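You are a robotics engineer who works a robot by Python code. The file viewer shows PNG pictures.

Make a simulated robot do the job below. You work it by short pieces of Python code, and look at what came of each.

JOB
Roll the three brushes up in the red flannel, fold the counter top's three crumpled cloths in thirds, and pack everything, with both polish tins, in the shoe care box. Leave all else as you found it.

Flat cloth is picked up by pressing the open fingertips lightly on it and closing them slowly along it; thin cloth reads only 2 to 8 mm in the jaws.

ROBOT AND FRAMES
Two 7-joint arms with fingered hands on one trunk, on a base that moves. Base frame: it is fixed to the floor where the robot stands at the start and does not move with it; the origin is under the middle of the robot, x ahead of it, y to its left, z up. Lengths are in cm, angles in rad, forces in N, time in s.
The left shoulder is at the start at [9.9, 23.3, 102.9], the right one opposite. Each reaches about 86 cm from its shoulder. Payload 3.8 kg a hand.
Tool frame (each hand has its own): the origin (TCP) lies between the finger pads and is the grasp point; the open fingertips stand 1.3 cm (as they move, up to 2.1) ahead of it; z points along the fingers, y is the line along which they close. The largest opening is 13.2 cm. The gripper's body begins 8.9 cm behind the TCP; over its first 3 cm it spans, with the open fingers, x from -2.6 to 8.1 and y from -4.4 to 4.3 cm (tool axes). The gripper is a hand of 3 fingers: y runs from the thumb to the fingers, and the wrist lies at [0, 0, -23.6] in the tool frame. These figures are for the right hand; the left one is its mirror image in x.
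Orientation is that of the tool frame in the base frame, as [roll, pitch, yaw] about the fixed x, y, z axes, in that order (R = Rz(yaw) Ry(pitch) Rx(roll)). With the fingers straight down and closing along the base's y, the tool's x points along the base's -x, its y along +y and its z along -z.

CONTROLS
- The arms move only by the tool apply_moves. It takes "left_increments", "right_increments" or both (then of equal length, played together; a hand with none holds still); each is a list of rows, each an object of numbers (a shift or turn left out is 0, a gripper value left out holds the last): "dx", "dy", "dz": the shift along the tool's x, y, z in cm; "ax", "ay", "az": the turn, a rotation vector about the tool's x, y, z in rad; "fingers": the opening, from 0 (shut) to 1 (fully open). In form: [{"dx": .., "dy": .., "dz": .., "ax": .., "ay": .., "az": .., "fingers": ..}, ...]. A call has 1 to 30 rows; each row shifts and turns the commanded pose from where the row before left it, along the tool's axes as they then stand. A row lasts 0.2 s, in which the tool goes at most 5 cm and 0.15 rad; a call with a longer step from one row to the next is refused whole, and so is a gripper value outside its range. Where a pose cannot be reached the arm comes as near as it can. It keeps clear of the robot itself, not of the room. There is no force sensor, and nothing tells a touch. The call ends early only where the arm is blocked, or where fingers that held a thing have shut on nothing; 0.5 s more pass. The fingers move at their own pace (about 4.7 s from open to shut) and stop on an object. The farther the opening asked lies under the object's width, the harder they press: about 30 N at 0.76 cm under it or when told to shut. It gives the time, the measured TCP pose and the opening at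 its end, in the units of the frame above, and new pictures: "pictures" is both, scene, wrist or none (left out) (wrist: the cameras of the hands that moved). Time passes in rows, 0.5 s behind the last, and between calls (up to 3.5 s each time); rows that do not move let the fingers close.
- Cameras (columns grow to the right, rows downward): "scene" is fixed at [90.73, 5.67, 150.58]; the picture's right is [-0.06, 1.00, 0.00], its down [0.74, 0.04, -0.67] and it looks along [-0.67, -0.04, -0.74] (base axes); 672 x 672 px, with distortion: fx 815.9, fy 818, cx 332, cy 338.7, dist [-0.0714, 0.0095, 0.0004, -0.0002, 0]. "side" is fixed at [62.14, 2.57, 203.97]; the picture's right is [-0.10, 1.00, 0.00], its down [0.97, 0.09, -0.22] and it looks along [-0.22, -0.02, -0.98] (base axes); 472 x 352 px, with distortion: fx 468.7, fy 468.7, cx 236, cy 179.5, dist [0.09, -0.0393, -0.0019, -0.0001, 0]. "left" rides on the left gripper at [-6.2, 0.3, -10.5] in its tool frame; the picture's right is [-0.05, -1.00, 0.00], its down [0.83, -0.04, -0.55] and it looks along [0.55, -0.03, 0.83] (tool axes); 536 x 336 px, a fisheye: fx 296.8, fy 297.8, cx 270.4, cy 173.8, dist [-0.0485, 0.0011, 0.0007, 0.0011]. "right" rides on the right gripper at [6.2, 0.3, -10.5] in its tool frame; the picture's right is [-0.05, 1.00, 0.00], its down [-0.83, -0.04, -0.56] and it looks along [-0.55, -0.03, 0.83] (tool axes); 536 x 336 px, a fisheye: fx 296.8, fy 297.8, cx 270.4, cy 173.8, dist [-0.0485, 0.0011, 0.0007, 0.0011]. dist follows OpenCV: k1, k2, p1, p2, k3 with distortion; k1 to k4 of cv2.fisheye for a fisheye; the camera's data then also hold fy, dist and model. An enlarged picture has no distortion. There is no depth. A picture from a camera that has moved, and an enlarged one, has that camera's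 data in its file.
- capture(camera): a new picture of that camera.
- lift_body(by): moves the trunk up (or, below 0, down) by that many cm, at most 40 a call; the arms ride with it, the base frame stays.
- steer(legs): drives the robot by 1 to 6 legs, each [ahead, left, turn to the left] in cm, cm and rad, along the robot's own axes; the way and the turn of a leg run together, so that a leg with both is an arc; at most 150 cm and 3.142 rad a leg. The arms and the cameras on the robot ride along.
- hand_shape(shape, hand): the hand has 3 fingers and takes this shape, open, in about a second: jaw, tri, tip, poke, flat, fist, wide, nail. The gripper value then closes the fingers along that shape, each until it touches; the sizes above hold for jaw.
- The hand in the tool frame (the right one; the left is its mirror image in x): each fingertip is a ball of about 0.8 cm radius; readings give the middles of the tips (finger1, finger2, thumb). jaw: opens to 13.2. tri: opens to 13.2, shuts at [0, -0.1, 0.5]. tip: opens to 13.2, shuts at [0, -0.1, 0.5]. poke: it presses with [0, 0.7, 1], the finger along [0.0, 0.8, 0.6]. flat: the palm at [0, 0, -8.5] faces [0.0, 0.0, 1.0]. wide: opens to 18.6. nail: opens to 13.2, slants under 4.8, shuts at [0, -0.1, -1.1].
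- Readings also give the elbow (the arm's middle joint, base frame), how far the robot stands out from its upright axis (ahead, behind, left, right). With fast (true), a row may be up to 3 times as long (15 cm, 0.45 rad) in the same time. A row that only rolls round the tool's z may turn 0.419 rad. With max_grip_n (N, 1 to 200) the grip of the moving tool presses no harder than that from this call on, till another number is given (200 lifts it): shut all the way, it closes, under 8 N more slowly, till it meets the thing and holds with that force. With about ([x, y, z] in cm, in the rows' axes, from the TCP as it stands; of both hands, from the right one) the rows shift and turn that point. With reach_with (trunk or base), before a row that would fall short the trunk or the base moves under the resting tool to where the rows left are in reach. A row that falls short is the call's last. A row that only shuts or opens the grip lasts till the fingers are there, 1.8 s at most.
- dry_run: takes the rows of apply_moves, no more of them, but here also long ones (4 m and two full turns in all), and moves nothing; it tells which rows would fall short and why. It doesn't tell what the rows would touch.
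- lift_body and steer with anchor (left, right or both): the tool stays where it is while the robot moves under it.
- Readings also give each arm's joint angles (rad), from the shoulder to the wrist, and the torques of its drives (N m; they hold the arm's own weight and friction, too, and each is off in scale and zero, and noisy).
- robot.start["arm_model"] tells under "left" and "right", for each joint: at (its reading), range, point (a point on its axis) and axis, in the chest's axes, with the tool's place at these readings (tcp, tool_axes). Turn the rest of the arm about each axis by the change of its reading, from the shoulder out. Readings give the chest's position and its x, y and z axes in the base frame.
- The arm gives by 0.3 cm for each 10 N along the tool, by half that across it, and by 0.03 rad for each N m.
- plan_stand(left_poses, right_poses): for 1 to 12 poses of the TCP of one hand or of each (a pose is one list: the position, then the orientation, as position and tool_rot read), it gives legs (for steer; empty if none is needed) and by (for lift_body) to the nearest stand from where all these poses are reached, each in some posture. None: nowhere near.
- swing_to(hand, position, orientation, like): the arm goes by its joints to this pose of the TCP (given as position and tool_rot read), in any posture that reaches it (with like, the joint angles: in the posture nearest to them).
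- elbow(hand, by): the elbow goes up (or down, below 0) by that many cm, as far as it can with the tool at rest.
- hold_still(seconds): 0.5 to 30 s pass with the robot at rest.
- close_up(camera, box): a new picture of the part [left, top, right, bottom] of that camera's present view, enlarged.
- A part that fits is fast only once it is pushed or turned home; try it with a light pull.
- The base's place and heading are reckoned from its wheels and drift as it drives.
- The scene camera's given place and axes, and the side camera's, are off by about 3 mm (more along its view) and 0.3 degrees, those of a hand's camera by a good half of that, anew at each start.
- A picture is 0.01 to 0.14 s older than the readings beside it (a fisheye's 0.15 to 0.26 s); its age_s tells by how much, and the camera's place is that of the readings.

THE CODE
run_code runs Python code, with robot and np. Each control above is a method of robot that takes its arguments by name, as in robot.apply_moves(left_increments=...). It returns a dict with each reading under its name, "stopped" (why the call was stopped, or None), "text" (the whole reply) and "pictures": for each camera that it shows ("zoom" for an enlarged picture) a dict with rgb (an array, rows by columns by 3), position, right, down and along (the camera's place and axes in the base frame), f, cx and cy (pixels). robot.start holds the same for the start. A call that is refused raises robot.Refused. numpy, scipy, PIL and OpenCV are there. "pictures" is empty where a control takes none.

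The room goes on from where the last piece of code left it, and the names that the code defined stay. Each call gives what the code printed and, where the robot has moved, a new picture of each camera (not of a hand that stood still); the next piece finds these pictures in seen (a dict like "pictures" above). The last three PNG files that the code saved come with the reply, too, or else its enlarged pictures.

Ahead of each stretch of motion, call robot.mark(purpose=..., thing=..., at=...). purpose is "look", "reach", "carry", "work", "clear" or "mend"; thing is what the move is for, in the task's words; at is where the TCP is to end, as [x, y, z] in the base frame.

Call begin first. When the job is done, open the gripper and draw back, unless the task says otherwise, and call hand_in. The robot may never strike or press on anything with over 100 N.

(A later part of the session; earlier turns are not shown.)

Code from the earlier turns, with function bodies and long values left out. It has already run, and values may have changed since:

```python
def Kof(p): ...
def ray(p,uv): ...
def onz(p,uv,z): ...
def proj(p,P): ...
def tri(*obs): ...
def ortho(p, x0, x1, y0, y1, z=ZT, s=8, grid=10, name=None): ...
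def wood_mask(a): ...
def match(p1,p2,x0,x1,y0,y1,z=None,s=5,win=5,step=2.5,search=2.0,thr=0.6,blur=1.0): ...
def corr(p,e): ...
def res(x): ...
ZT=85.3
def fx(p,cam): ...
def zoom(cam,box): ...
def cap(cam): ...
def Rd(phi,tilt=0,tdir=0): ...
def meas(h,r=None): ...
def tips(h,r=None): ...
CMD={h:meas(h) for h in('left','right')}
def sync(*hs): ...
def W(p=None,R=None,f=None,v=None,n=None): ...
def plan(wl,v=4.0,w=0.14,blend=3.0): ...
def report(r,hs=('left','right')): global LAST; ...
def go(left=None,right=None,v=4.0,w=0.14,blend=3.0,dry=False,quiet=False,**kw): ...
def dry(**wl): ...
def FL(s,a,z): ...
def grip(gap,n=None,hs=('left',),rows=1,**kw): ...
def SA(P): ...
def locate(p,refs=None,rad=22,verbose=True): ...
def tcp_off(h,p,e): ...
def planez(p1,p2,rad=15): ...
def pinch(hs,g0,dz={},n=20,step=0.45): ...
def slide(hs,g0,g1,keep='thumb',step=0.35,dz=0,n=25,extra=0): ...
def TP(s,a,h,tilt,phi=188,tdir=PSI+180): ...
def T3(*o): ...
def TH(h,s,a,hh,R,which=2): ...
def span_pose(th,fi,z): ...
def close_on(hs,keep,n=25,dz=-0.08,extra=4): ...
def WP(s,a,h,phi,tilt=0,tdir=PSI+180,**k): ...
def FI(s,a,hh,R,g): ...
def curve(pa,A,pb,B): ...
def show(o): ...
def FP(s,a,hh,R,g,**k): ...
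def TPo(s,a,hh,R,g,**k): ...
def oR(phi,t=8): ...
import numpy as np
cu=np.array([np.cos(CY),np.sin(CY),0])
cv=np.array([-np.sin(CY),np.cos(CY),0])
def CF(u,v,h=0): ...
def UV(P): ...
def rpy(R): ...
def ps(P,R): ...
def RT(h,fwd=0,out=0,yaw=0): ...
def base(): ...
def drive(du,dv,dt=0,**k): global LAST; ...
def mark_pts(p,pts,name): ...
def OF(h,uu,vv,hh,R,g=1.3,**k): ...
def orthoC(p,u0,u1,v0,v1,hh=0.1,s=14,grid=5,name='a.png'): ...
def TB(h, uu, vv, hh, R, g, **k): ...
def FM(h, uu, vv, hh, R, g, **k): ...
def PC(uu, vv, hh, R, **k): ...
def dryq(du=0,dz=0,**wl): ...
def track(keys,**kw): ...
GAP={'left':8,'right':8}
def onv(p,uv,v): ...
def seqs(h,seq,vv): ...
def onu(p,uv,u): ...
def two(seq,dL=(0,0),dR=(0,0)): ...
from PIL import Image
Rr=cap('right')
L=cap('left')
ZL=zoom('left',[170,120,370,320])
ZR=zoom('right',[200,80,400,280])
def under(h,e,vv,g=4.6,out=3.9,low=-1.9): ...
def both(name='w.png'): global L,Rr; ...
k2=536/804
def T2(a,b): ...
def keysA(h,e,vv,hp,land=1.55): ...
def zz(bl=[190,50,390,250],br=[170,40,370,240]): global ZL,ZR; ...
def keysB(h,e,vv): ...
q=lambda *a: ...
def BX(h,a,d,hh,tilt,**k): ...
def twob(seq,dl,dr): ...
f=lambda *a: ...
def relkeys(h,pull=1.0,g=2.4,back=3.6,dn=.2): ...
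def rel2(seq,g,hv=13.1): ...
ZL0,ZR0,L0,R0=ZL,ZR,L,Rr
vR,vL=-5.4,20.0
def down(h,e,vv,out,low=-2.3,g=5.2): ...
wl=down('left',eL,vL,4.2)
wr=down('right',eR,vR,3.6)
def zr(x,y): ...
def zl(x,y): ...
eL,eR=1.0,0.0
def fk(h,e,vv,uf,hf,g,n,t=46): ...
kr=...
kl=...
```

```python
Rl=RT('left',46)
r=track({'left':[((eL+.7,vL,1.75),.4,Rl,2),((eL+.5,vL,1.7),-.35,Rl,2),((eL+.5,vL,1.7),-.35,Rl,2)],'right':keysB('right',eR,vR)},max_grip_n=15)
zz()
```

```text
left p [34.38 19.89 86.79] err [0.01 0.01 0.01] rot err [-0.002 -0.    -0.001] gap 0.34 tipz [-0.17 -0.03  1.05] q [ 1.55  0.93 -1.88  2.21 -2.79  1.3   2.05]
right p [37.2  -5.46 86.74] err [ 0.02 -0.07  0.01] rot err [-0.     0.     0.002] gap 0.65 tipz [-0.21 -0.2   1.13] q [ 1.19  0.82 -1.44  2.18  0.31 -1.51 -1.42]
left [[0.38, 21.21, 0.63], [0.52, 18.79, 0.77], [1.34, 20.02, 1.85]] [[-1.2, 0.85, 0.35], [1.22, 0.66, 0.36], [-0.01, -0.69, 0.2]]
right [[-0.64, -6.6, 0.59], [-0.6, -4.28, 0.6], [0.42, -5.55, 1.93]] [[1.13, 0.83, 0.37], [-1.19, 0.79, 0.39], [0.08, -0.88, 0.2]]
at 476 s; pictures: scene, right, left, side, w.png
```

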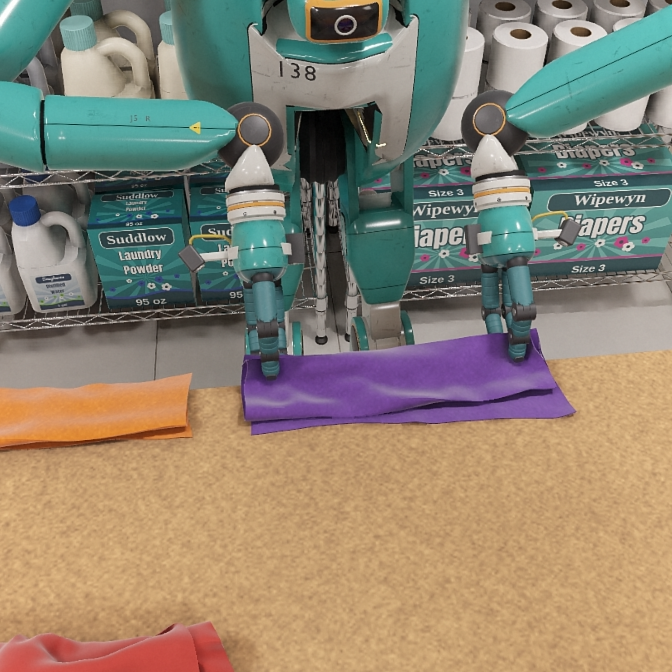

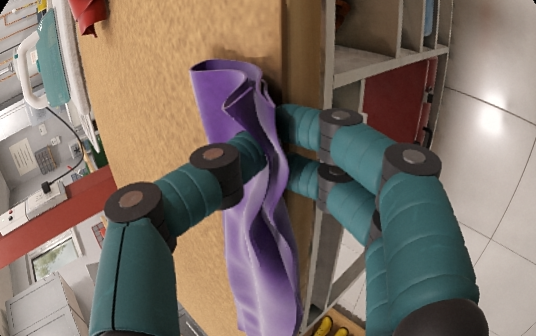

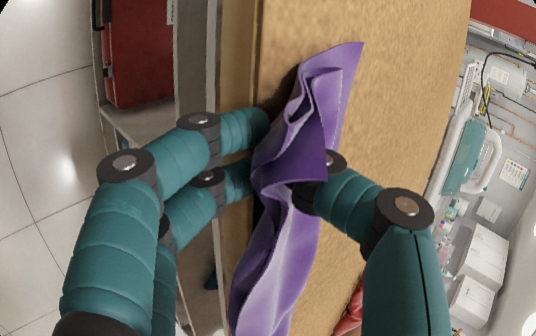

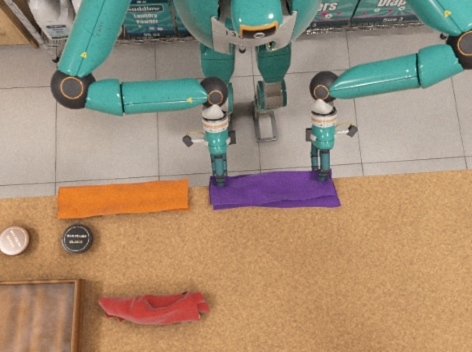

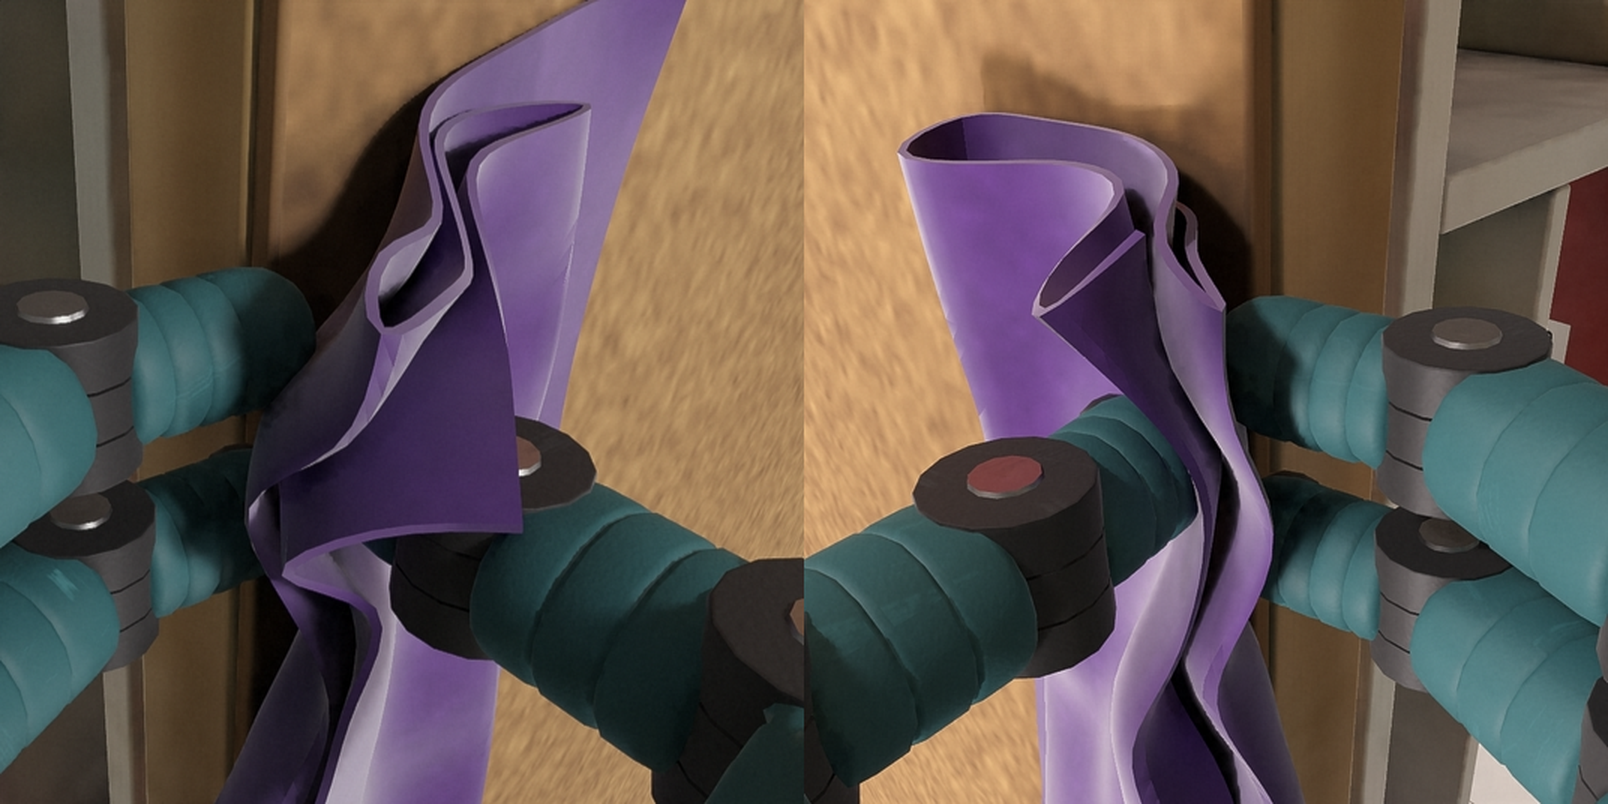

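```python
sq=two([(.6,3.2,46),(3,7,44),(6,11,42),(9.5,16,40)])
if dryq(**sq):
    robot.mark(purpose='carry',thing='purple cloth',at=sq['right'][-1]['p'].tolist())
    r=go(**sq,v=1.5)
    both('a.png')
    Z=zoom('scene',[220,220,600,480]);Image.fromarray(Z['rgb']).resize((1100,1100),Image.LANCZOS).save('z.png')
```

```text
ok
left p [ 43.81  21.32 101.61] err [ 0.05  0.   -0.03] rot err [-0.003 -0.003 -0.002] gap 0.34 tipz [14.69 14.81 15.8 ] q [ 1.9   1.04 -1.76  1.95 -2.11  1.05  1.56]
right p [ 46.74  -3.91 101.7 ] err [0.12 0.03 0.06] rot err [-0.002  0.     0.002] gap 0.65 tipz [14.79 14.79 16.01] q [ 1.5   0.89 -1.19  1.92  0.89 -1.44 -1.76]
at 480 s; pictures: scene, right, left, side, a.png, z.png
```

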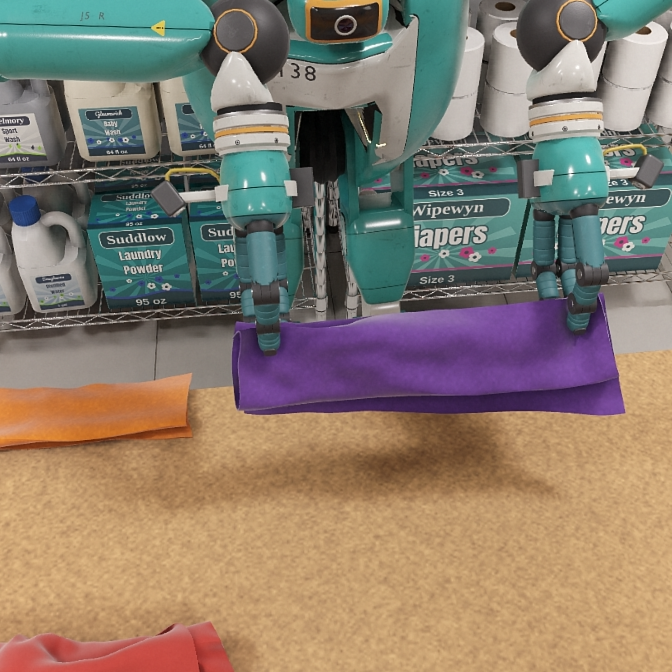

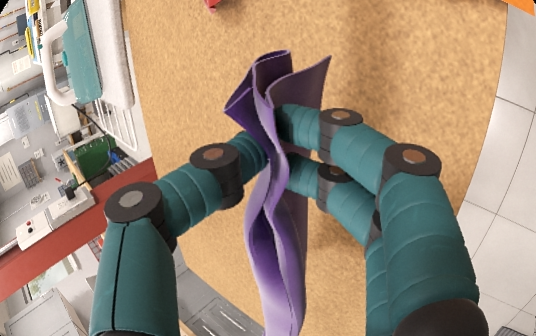

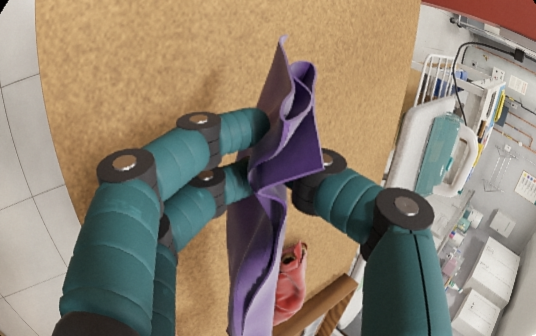

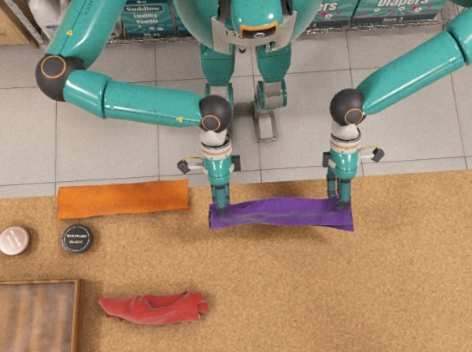

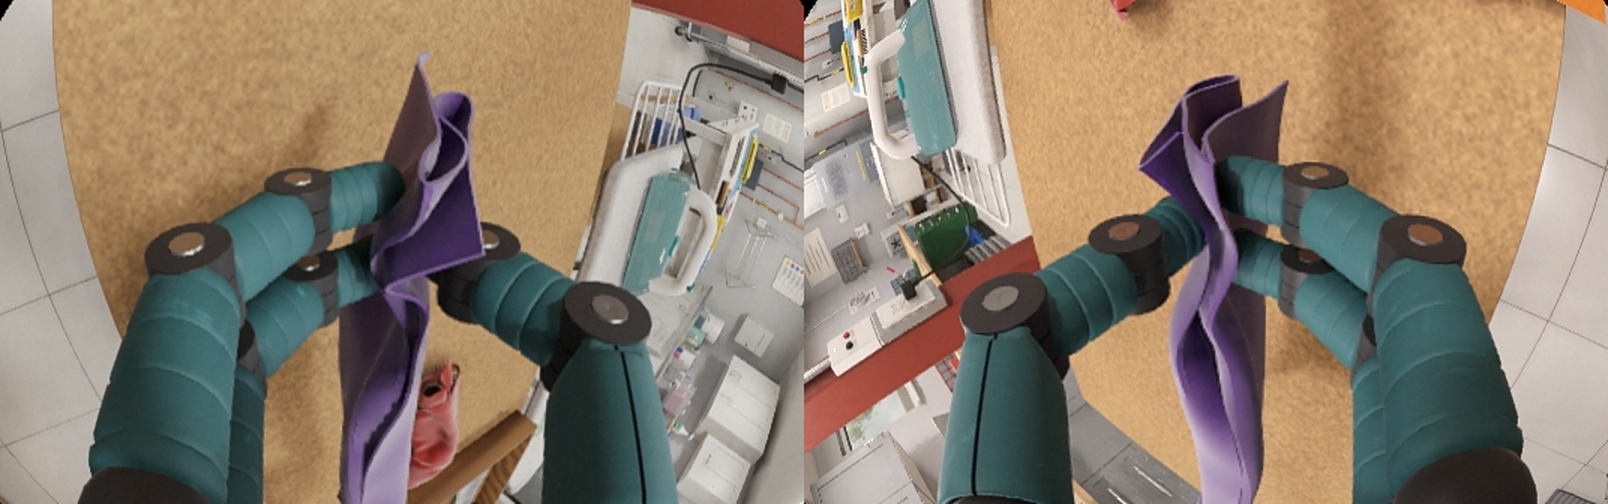

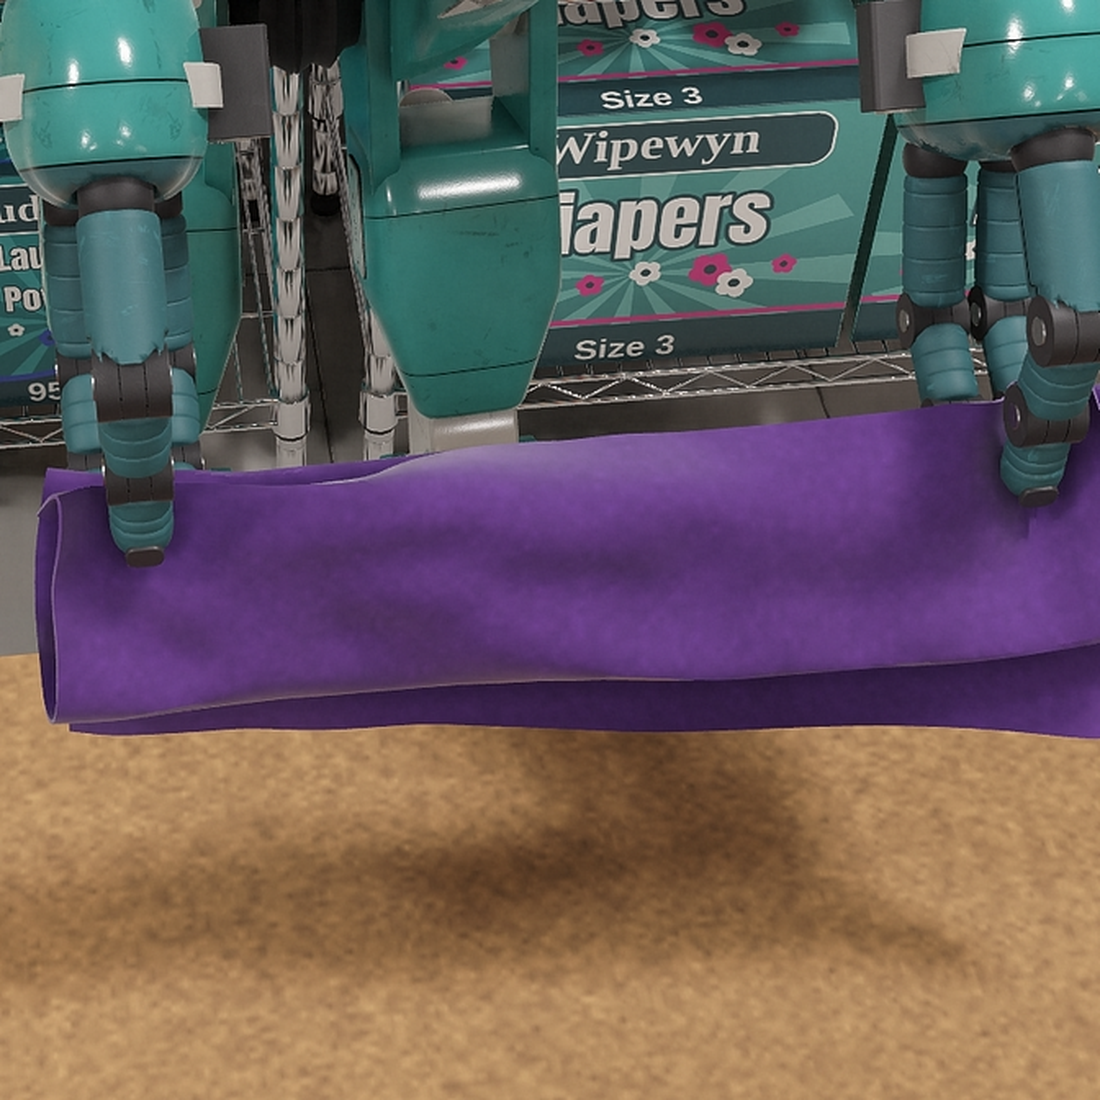

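```python
Sc=cap('scene');S=cap('side')
print('left bottom',T2((Sc,[625,413]),(L,[283,37])),'right bottom',T2((Sc,[246,413]),(Rr,[331,55])),'right fold',T2((Sc,[240,410]),(Rr,[289,52])))
print('side/scene: left bottom',T2((Sc,[625,413]),(S,[353.5,231])),'right fold',T2((Sc,[240,410]),(S,[209,226])))
print(UV(tips('left')),UV(tips('right')))
robot.mark(purpose='carry',thing='purple cloth',at=(CMD['right'][0]+16.8*cu-65.5*cv).tolist())
r=drive(16.8,-65.8,-base()[2]+.005)
both();print(UV(tips('left')),UV(tips('right')))
```

```text
left bottom ([15.6, 24.85, 11.44], [1.01, 1.01]) right bottom ([10.77, -7.01, 8.5], [1.19, 1.19]) right fold ([12.19, -7.37, 10.87], [1.19, 1.19])
side/scene: left bottom ([14.95, 26.6, 10.16], [0.05, 0.05]) right fold ([12.05, -6.34, 11.07], [0.13, 0.13])
[[ 9.83 21.2  15.49]
 [ 9.98 18.78 15.61]
 [10.91 20.01 16.6 ]] [[ 8.94 -6.52 15.59]
 [ 8.98 -4.2  15.59]
 [10.14 -5.46 16.81]]
base [-3.001e+01 -5.776e+01  9.000e-03] None [59.0, 28.0, 48.0, 45.0]
[[ 26.06 -41.37  15.49]
 [ 26.24 -43.79  15.61]
 [ 27.16 -42.54  16.6 ]] [[ 25.63 -69.14  15.56]
 [ 25.64 -66.82  15.57]
 [ 26.82 -68.07  16.79]]
at 487 s; pictures: scene, right, left, side, w.png
```

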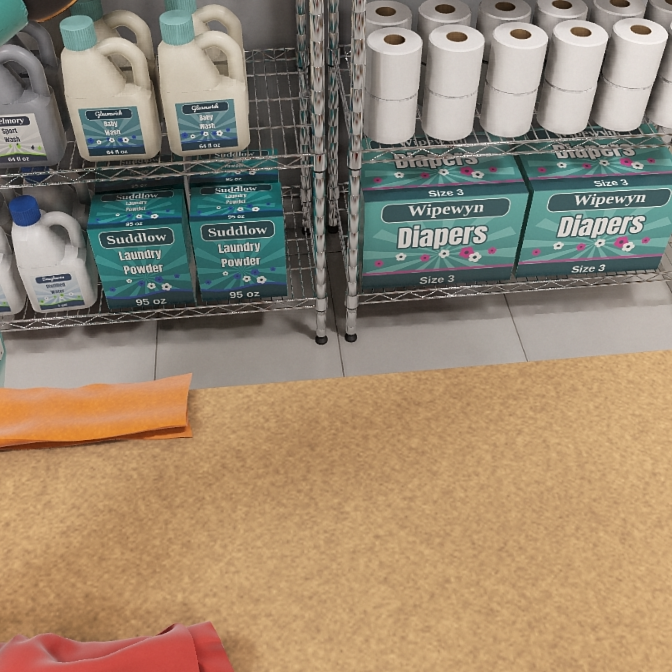

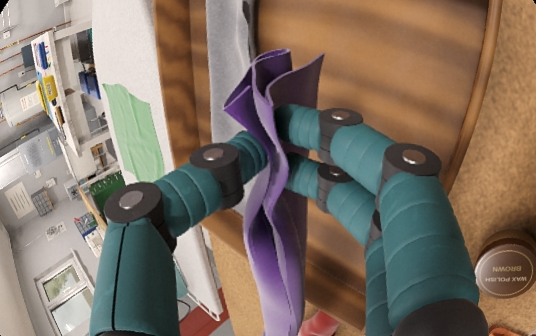

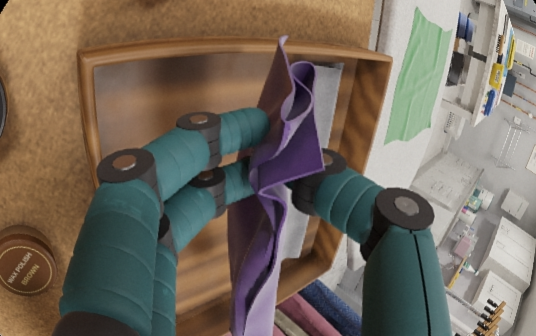

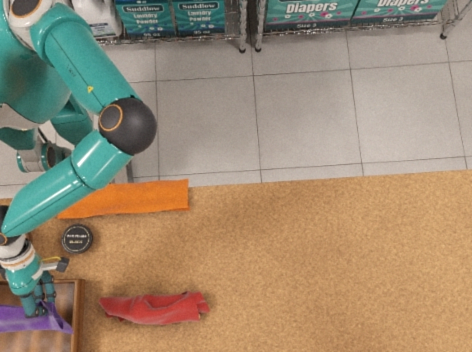

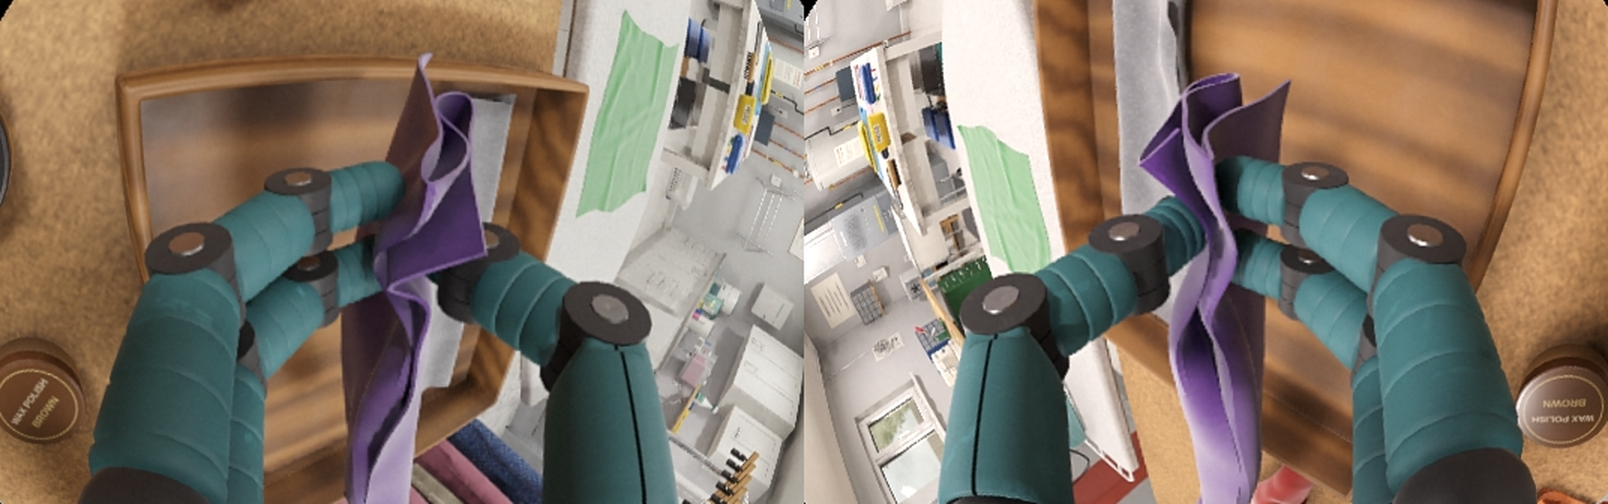

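```python
Image.fromarray(np.hstack([L['rgb'][:200],Rr['rgb'][:200]])).resize((2144,400),Image.LANCZOS).crop((0,0,2144,400)).save('a.png')
print('L near-left inner top',UV(onz(L,f(143,101),ZT+6)),'far-left top',UV(onz(L,f(585,89),ZT+6)))
print('R near inner',UV(onz(Rr,f(1535-804,30),ZT+6)),UV(onz(Rr,f(1487-804,255),ZT+6)),'far top',UV(onz(Rr,f(1040-804,60),ZT+6)))
orthoC(L,15,60,-60,-33,6,s=18,name='a.png');orthoC(Rr,15,60,-82,-55,6,s=18,name='b.png')
A=np.hstack([np.array(Image.open('b.png')),np.array(Image.open('a.png'))]);Image.fromarray(A).save('a.png')
```

```text
L near-left inner top [ 21.55 -39.68   6.  ] far-left top [ 56.07 -41.8    6.  ]
R near inner [ 18.71 -74.72   6.  ] [ 18.85 -64.73   6.  ] far top [ 53.   -70.57   6.  ]
at 487 s; pictures: b.png, a.png
```

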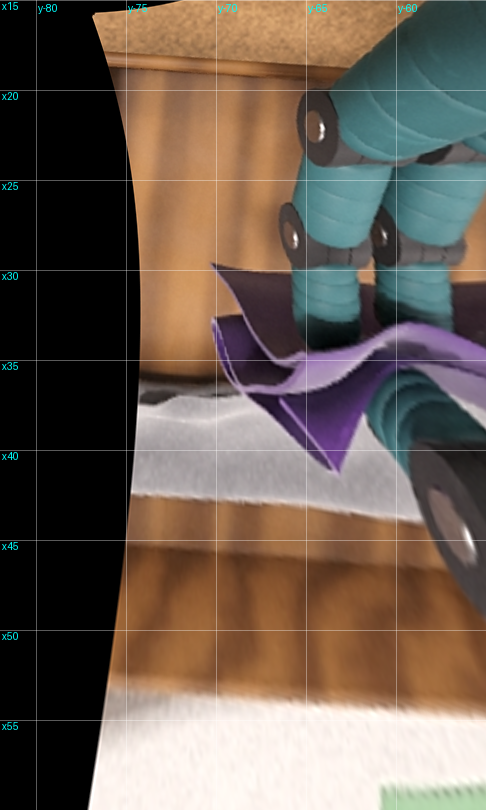

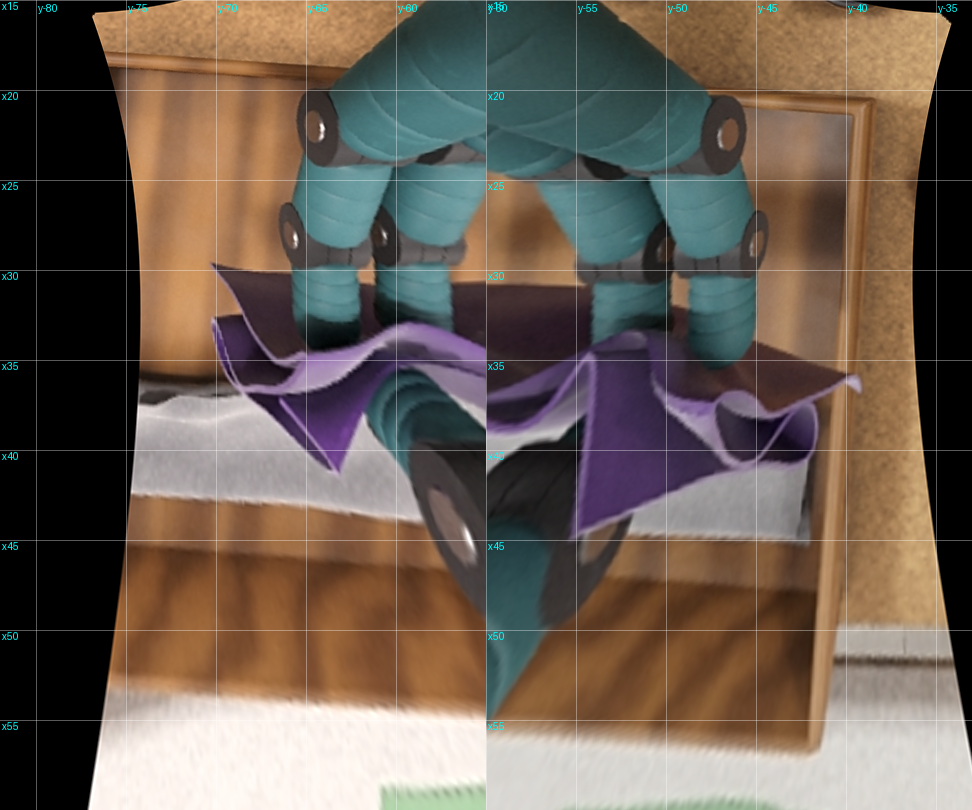

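```python
BOX=dict(left=np.array([21.4,-39.65]),right=np.array([19.15,-75.8]),th=-.062)
ea=np.array([np.cos(BOX['th']),np.sin(BOX['th']),0])
dl,dr=6.3,4.35
sq=twob([(14,15.5,43),(24.5,12.5,45),(28.2,9.3,47)],dl,dr)
print(np.linalg.norm(CMD['left'][0]-CMD['right'][0]),np.linalg.norm(sq['left'][0]['p']-sq['right'][0]['p']))
if dryq(**sq):
    robot.mark(purpose='carry',thing='purple cloth',at=BX('right',24.4,dr,3.8,40)['p'].tolist())
    r=go(**sq,v=2.2)
    both('a.png');zz([190,10,390,210],[170,10,370,210])
```

```text
25.44425671934631 25.56995325883012
ok
left p [ 92.18 -39.64  94.89] err [-0.    0.08 -0.02] rot err [-0.002 -0.002  0.003] gap 0.34 tipz [7.93 8.06 9.16] q [ 1.64  0.39 -1.65  0.6  -1.84  0.63  0.78]
right p [ 94.38 -65.18  94.95] err [-0.09  0.01  0.04] rot err [-0.005 -0.001  0.001] gap 0.65 tipz [8.   8.   9.36] q [ 1.47  0.55 -1.24  0.88  0.82 -0.89 -2.18]
at 490 s; pictures: scene, right, left, side, a.png, w.png
```

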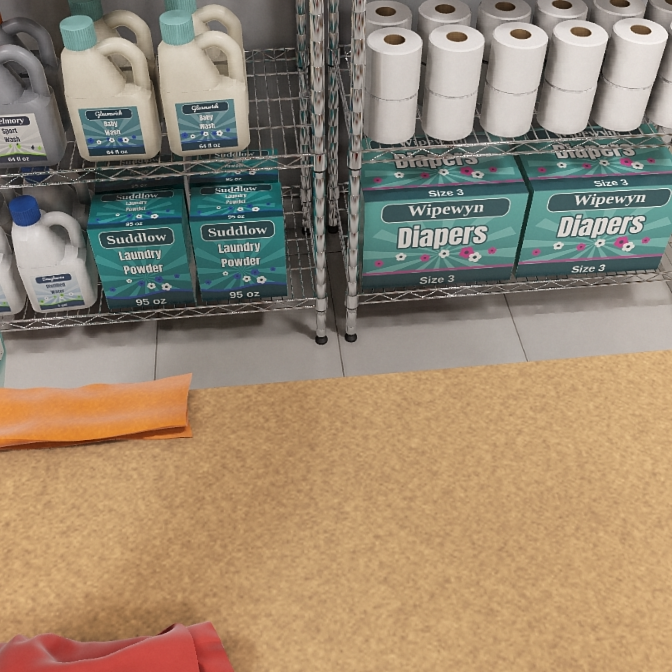

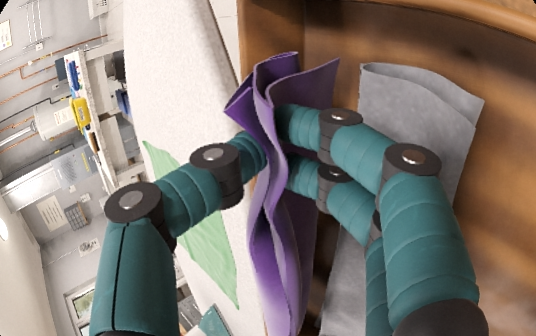

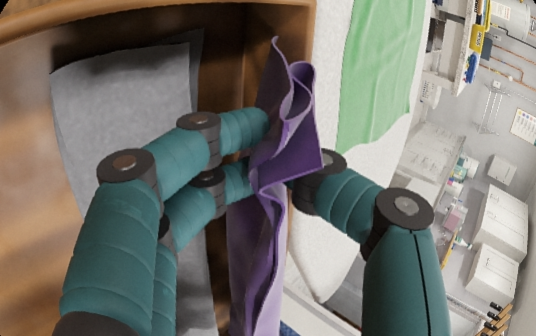

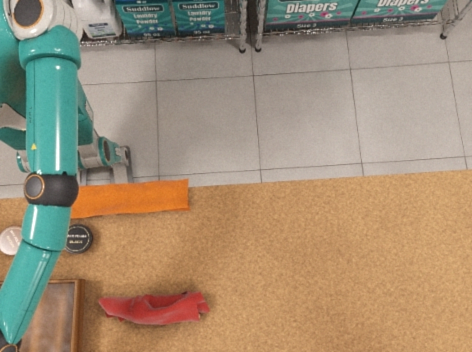

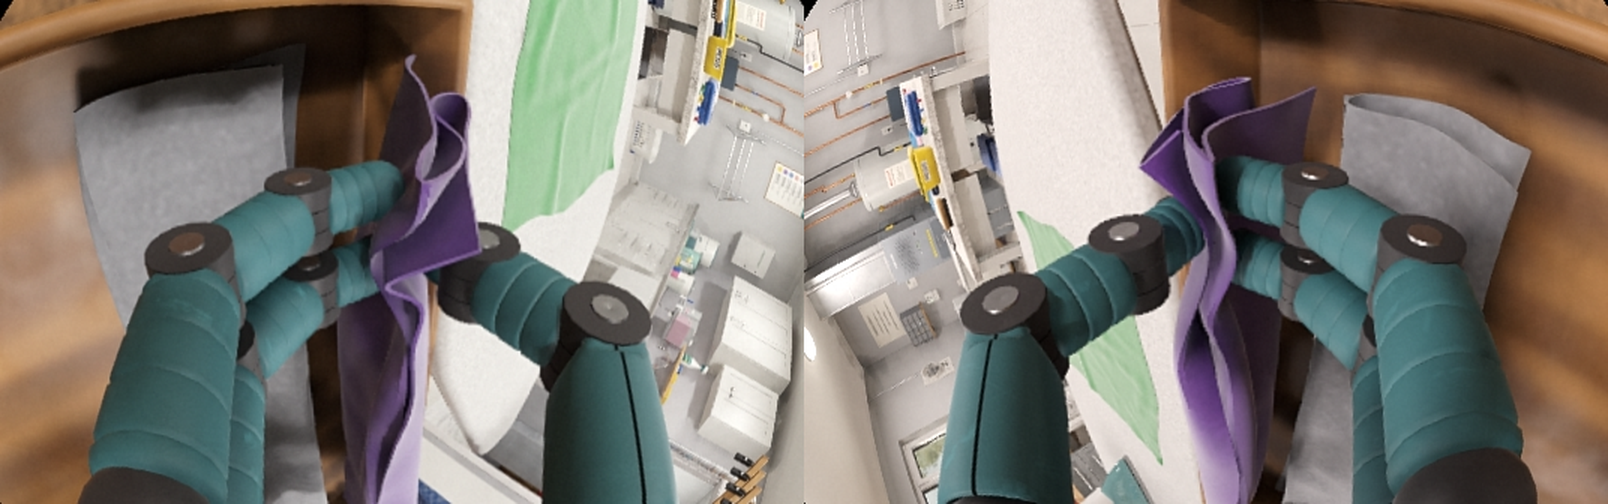

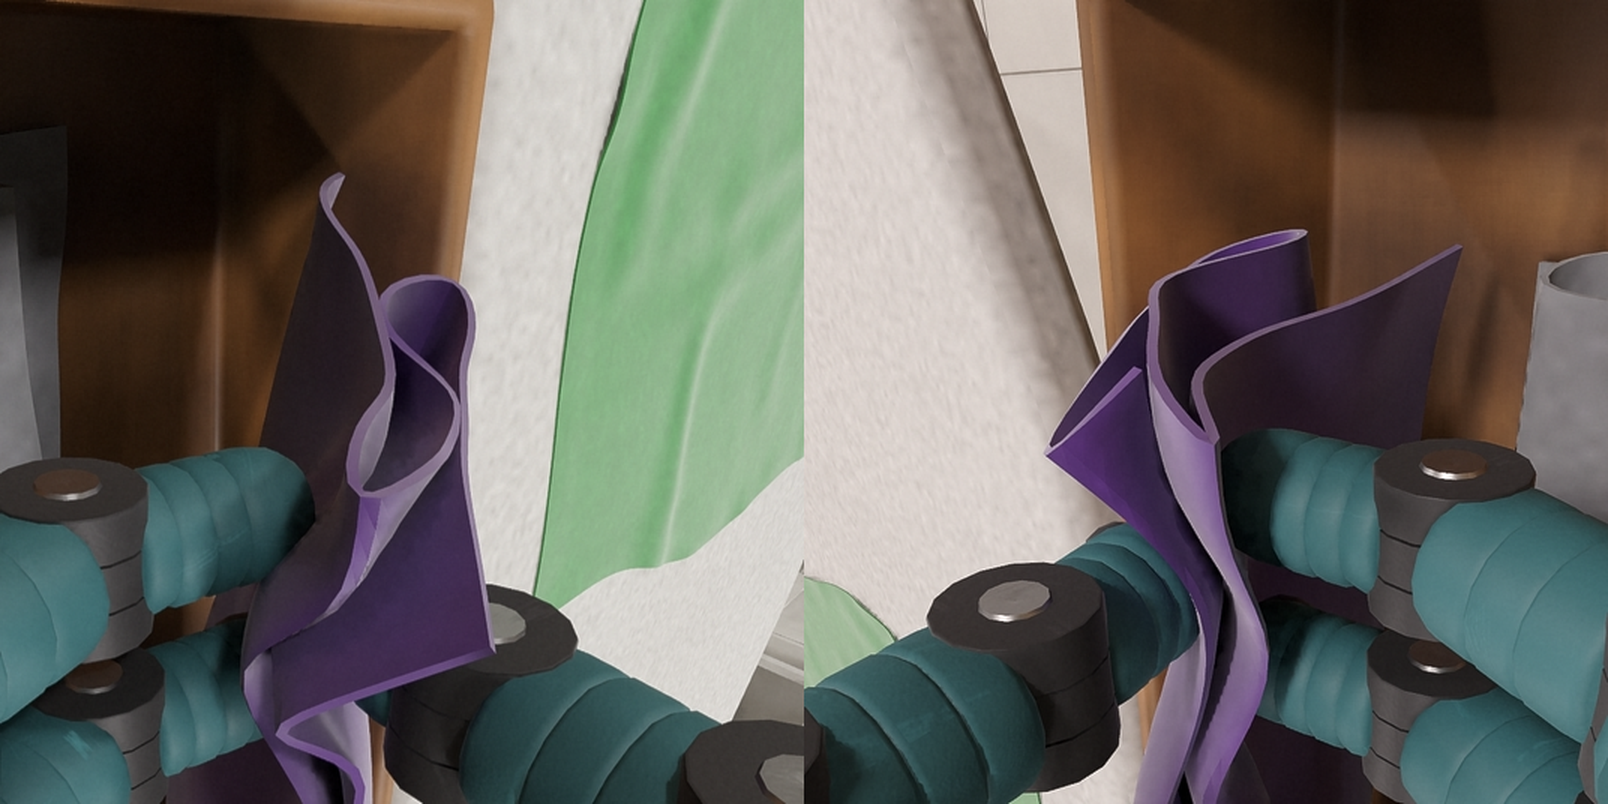

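```python
def AB(h,P):
    x=np.array(UV(P))[:2]-BOX[h];th=BOX['th'];return np.round([x@[np.cos(th),np.sin(th)],(x@[-np.sin(th),np.cos(th)])*(-1 if h=='left' else 1)],2).tolist()
for nm,uv,z in [('far bottom',f(303,45),.9),('far fold',f(283,66),1.5),('near',f(76,110),1.5),('near2',f(110,280),1.4)]: print('L',nm,AB('left',onz(L,uv,ZT+z)))
for nm,uv,z in [('far fold',f(1345-804,97),1.5),('near fold',f(1530-804,152),1.2),('near top',f(1517-804,195),1.7)]: print('R',nm,AB('right',onz(Rr,uv,ZT+z)))
print('far wall',AB('left',onz(ZL,zl(220,300),ZT+.9)),AB('right',onz(ZR,zr(1335,200),ZT+.6)),'right wall',AB('right',onz(ZR,zr(1400,118),ZT+.6)))
print('R corner',[AB('right',onz(ZR,zr(1460,247),ZT+z)) for z in (1.5,2,2.5,3)],'shadow',AB('right',onz(ZR,zr(1490,300),ZT+.6)))
print('L corner',[AB('left',onz(ZL,zl(340,175),ZT+z)) for z in (3,3.5,4,4.5)])
```

```text
L far bottom [30.66, 2.01]
L far fold [29.3, 2.7]
L near [21.15, 2.41]
L near2 [20.86, 8.8]
R far fold [28.53, 1.88]
R near fold [21.03, 1.94]
R near top [21.11, 3.4]
far wall [34.3, 5.1] [33.57, 1.43] right wall [32.12, 0.0]
R corner [[30.04, 1.75], [29.71, 1.64], [29.36, 1.52], [29.03, 1.4]] shadow [29.93, 2.78]
L corner [[35.38, 2.59], [34.81, 2.51], [34.25, 2.41], [33.67, 2.33]]
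at 490 s; pictures: none, as the robot has not moved
```

```python
sq=dict(left=[BX('left',a,dl,hh,t) for a,hh,t in [(28.2,8.5,47),(27.6,6.8,45),(26,5.2,43),(23.9,3.9,40)]],
        right=[BX('right',a,dr,hh,t) for a,hh,t in [(29.3,8.5,47),(28.5,6.8,45),(26.4,5.2,43),(23.9,3.9,40)]])
if dryq(**sq):
    r=go(**sq,v=.9,blend=.8)
    both('a.png');zz([190,10,390,210],[170,10,370,210])
```

```text
ok
left p [ 87.9  -40.1   89.54] err [-0.04  0.   -0.  ] rot err [0.002 0.004 0.002] gap 0.34 tipz [2.63 2.74 3.73] q [ 1.61  0.45 -1.68  0.8  -1.86  0.7   0.89]
right p [ 90.17 -65.55  89.55] err [-0.06  0.02  0.01] rot err [ 0.002 -0.001  0.003] gap 0.65 tipz [2.63 2.65 3.86] q [ 1.4   0.58 -1.24  1.02  0.84 -0.96 -2.15]
at 493 s; pictures: scene, right, left, side, a.png, w.png
```

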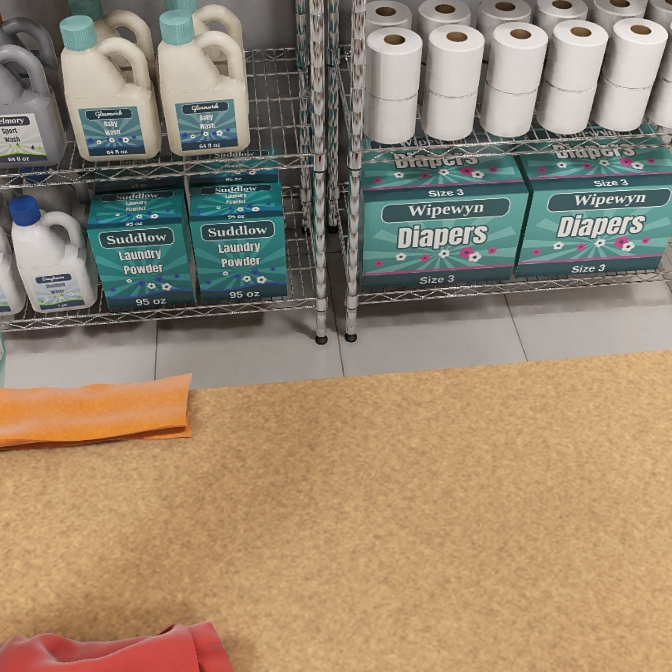

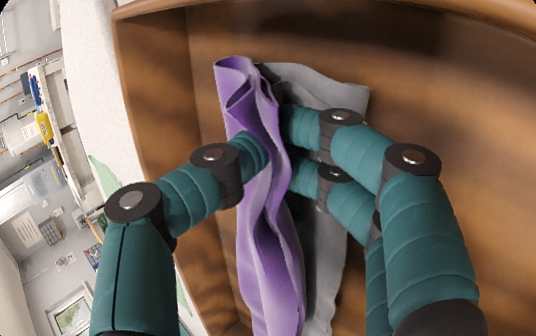

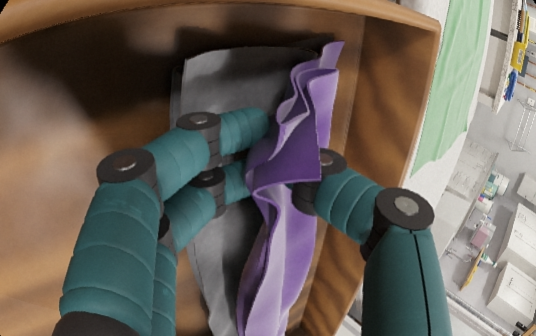

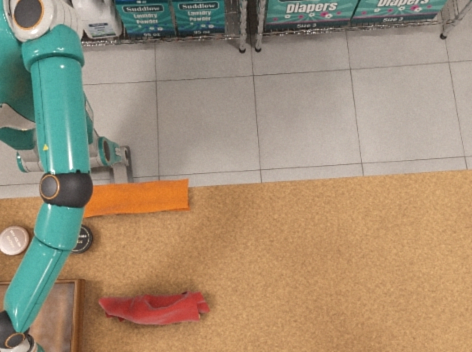

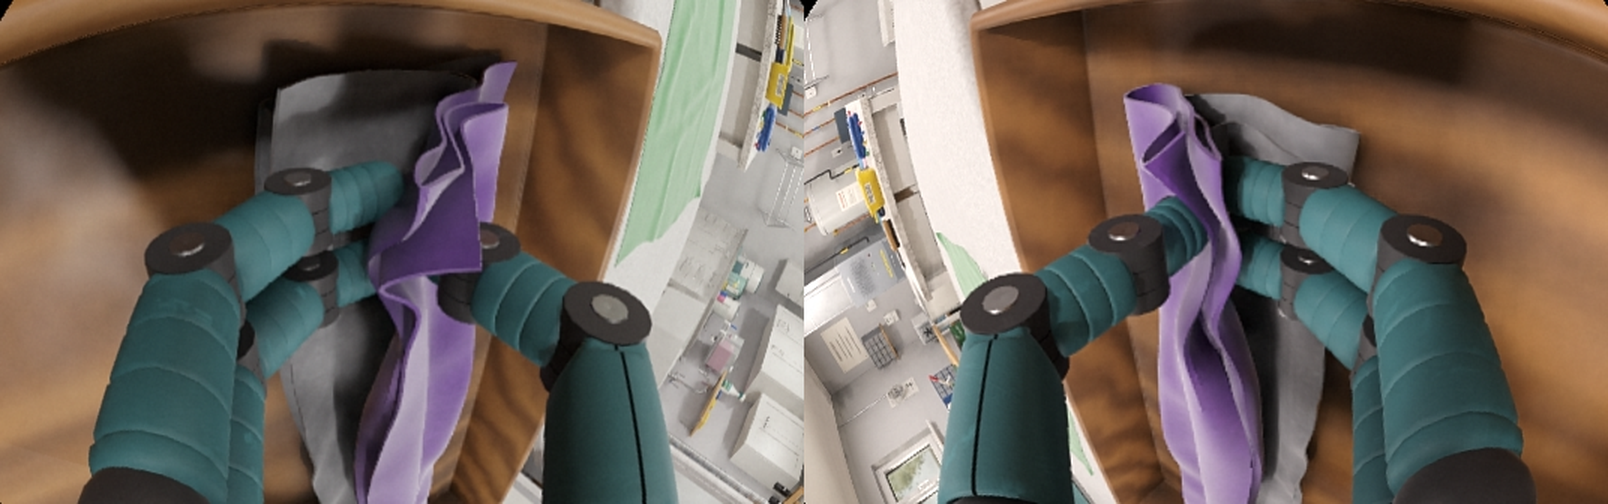

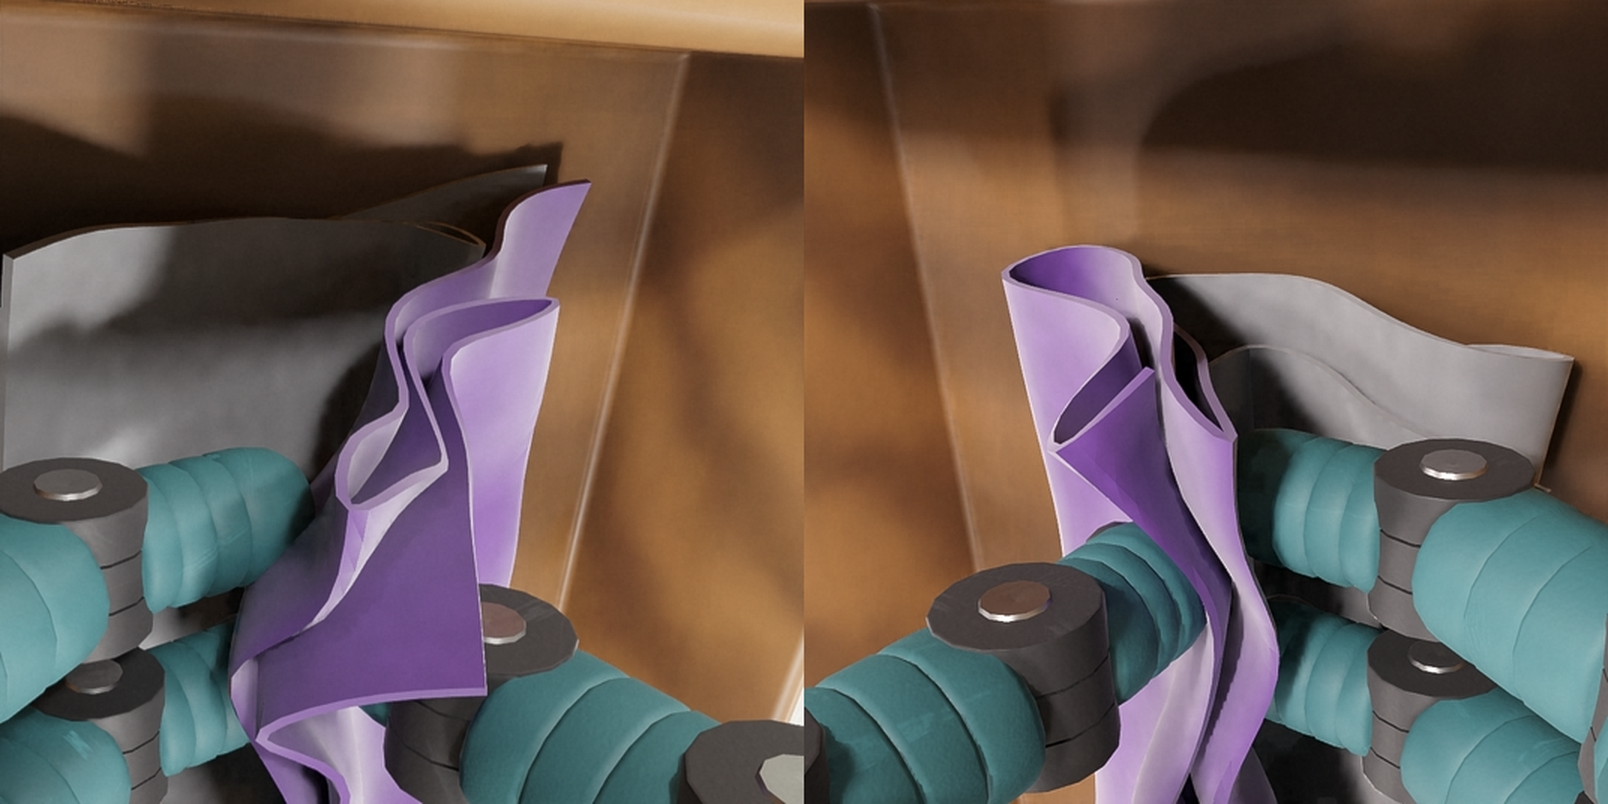

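```python
eb=np.array([-ea[1],ea[0],0])
ks={h:relkeys(h,pull=.6,g=2.2,back=3.8,dn=.25) for h in('left','right')}
for h,s in(('left',1),('right',-1)): ks[h]=[(tuple(np.array(k[0])+s*.3*eb),)+k[1:] for k in ks[h]]
robot.mark(purpose='clear',thing='purple cloth',at=CF(*ks['right'][-1][0]).tolist())
r=track(ks)
both('a.png');zz([220,10,420,210],[140,10,340,210])
```

```text
left p [ 82.29 -40.28  90.28] err [-0.1   0.02 -0.02] rot err [0.002 0.001 0.001] gap 2.23 tipz [2.63 2.59 5.16] q [ 1.67  0.65 -1.77  1.25 -2.08  0.75  1.27]
right p [ 84.66 -66.38  90.31] err [-0.08 -0.01  0.01] rot err [ 0.    -0.003  0.003] gap 2.26 tipz [2.56 2.62 5.31] q [ 1.36  0.74 -1.26  1.38  0.76 -1.09 -1.94]
left [[37.89, -45.38, 3.43], [37.77, -47.84, 3.39], [40.77, -46.81, 5.96]] [[-1.27, 1.88, 0.45], [1.2, 1.88, 0.5], [-0.02, -2.01, 0.41]]
right [[36.09, -74.02, 3.36], [36.38, -71.69, 3.42], [39.15, -72.94, 6.11]] [[1.22, 1.98, 0.49], [-1.13, 1.83, 0.54], [-0.04, -2.08, 0.32]]
at 495 s; pictures: scene, right, left, side, a.png, w.png
```

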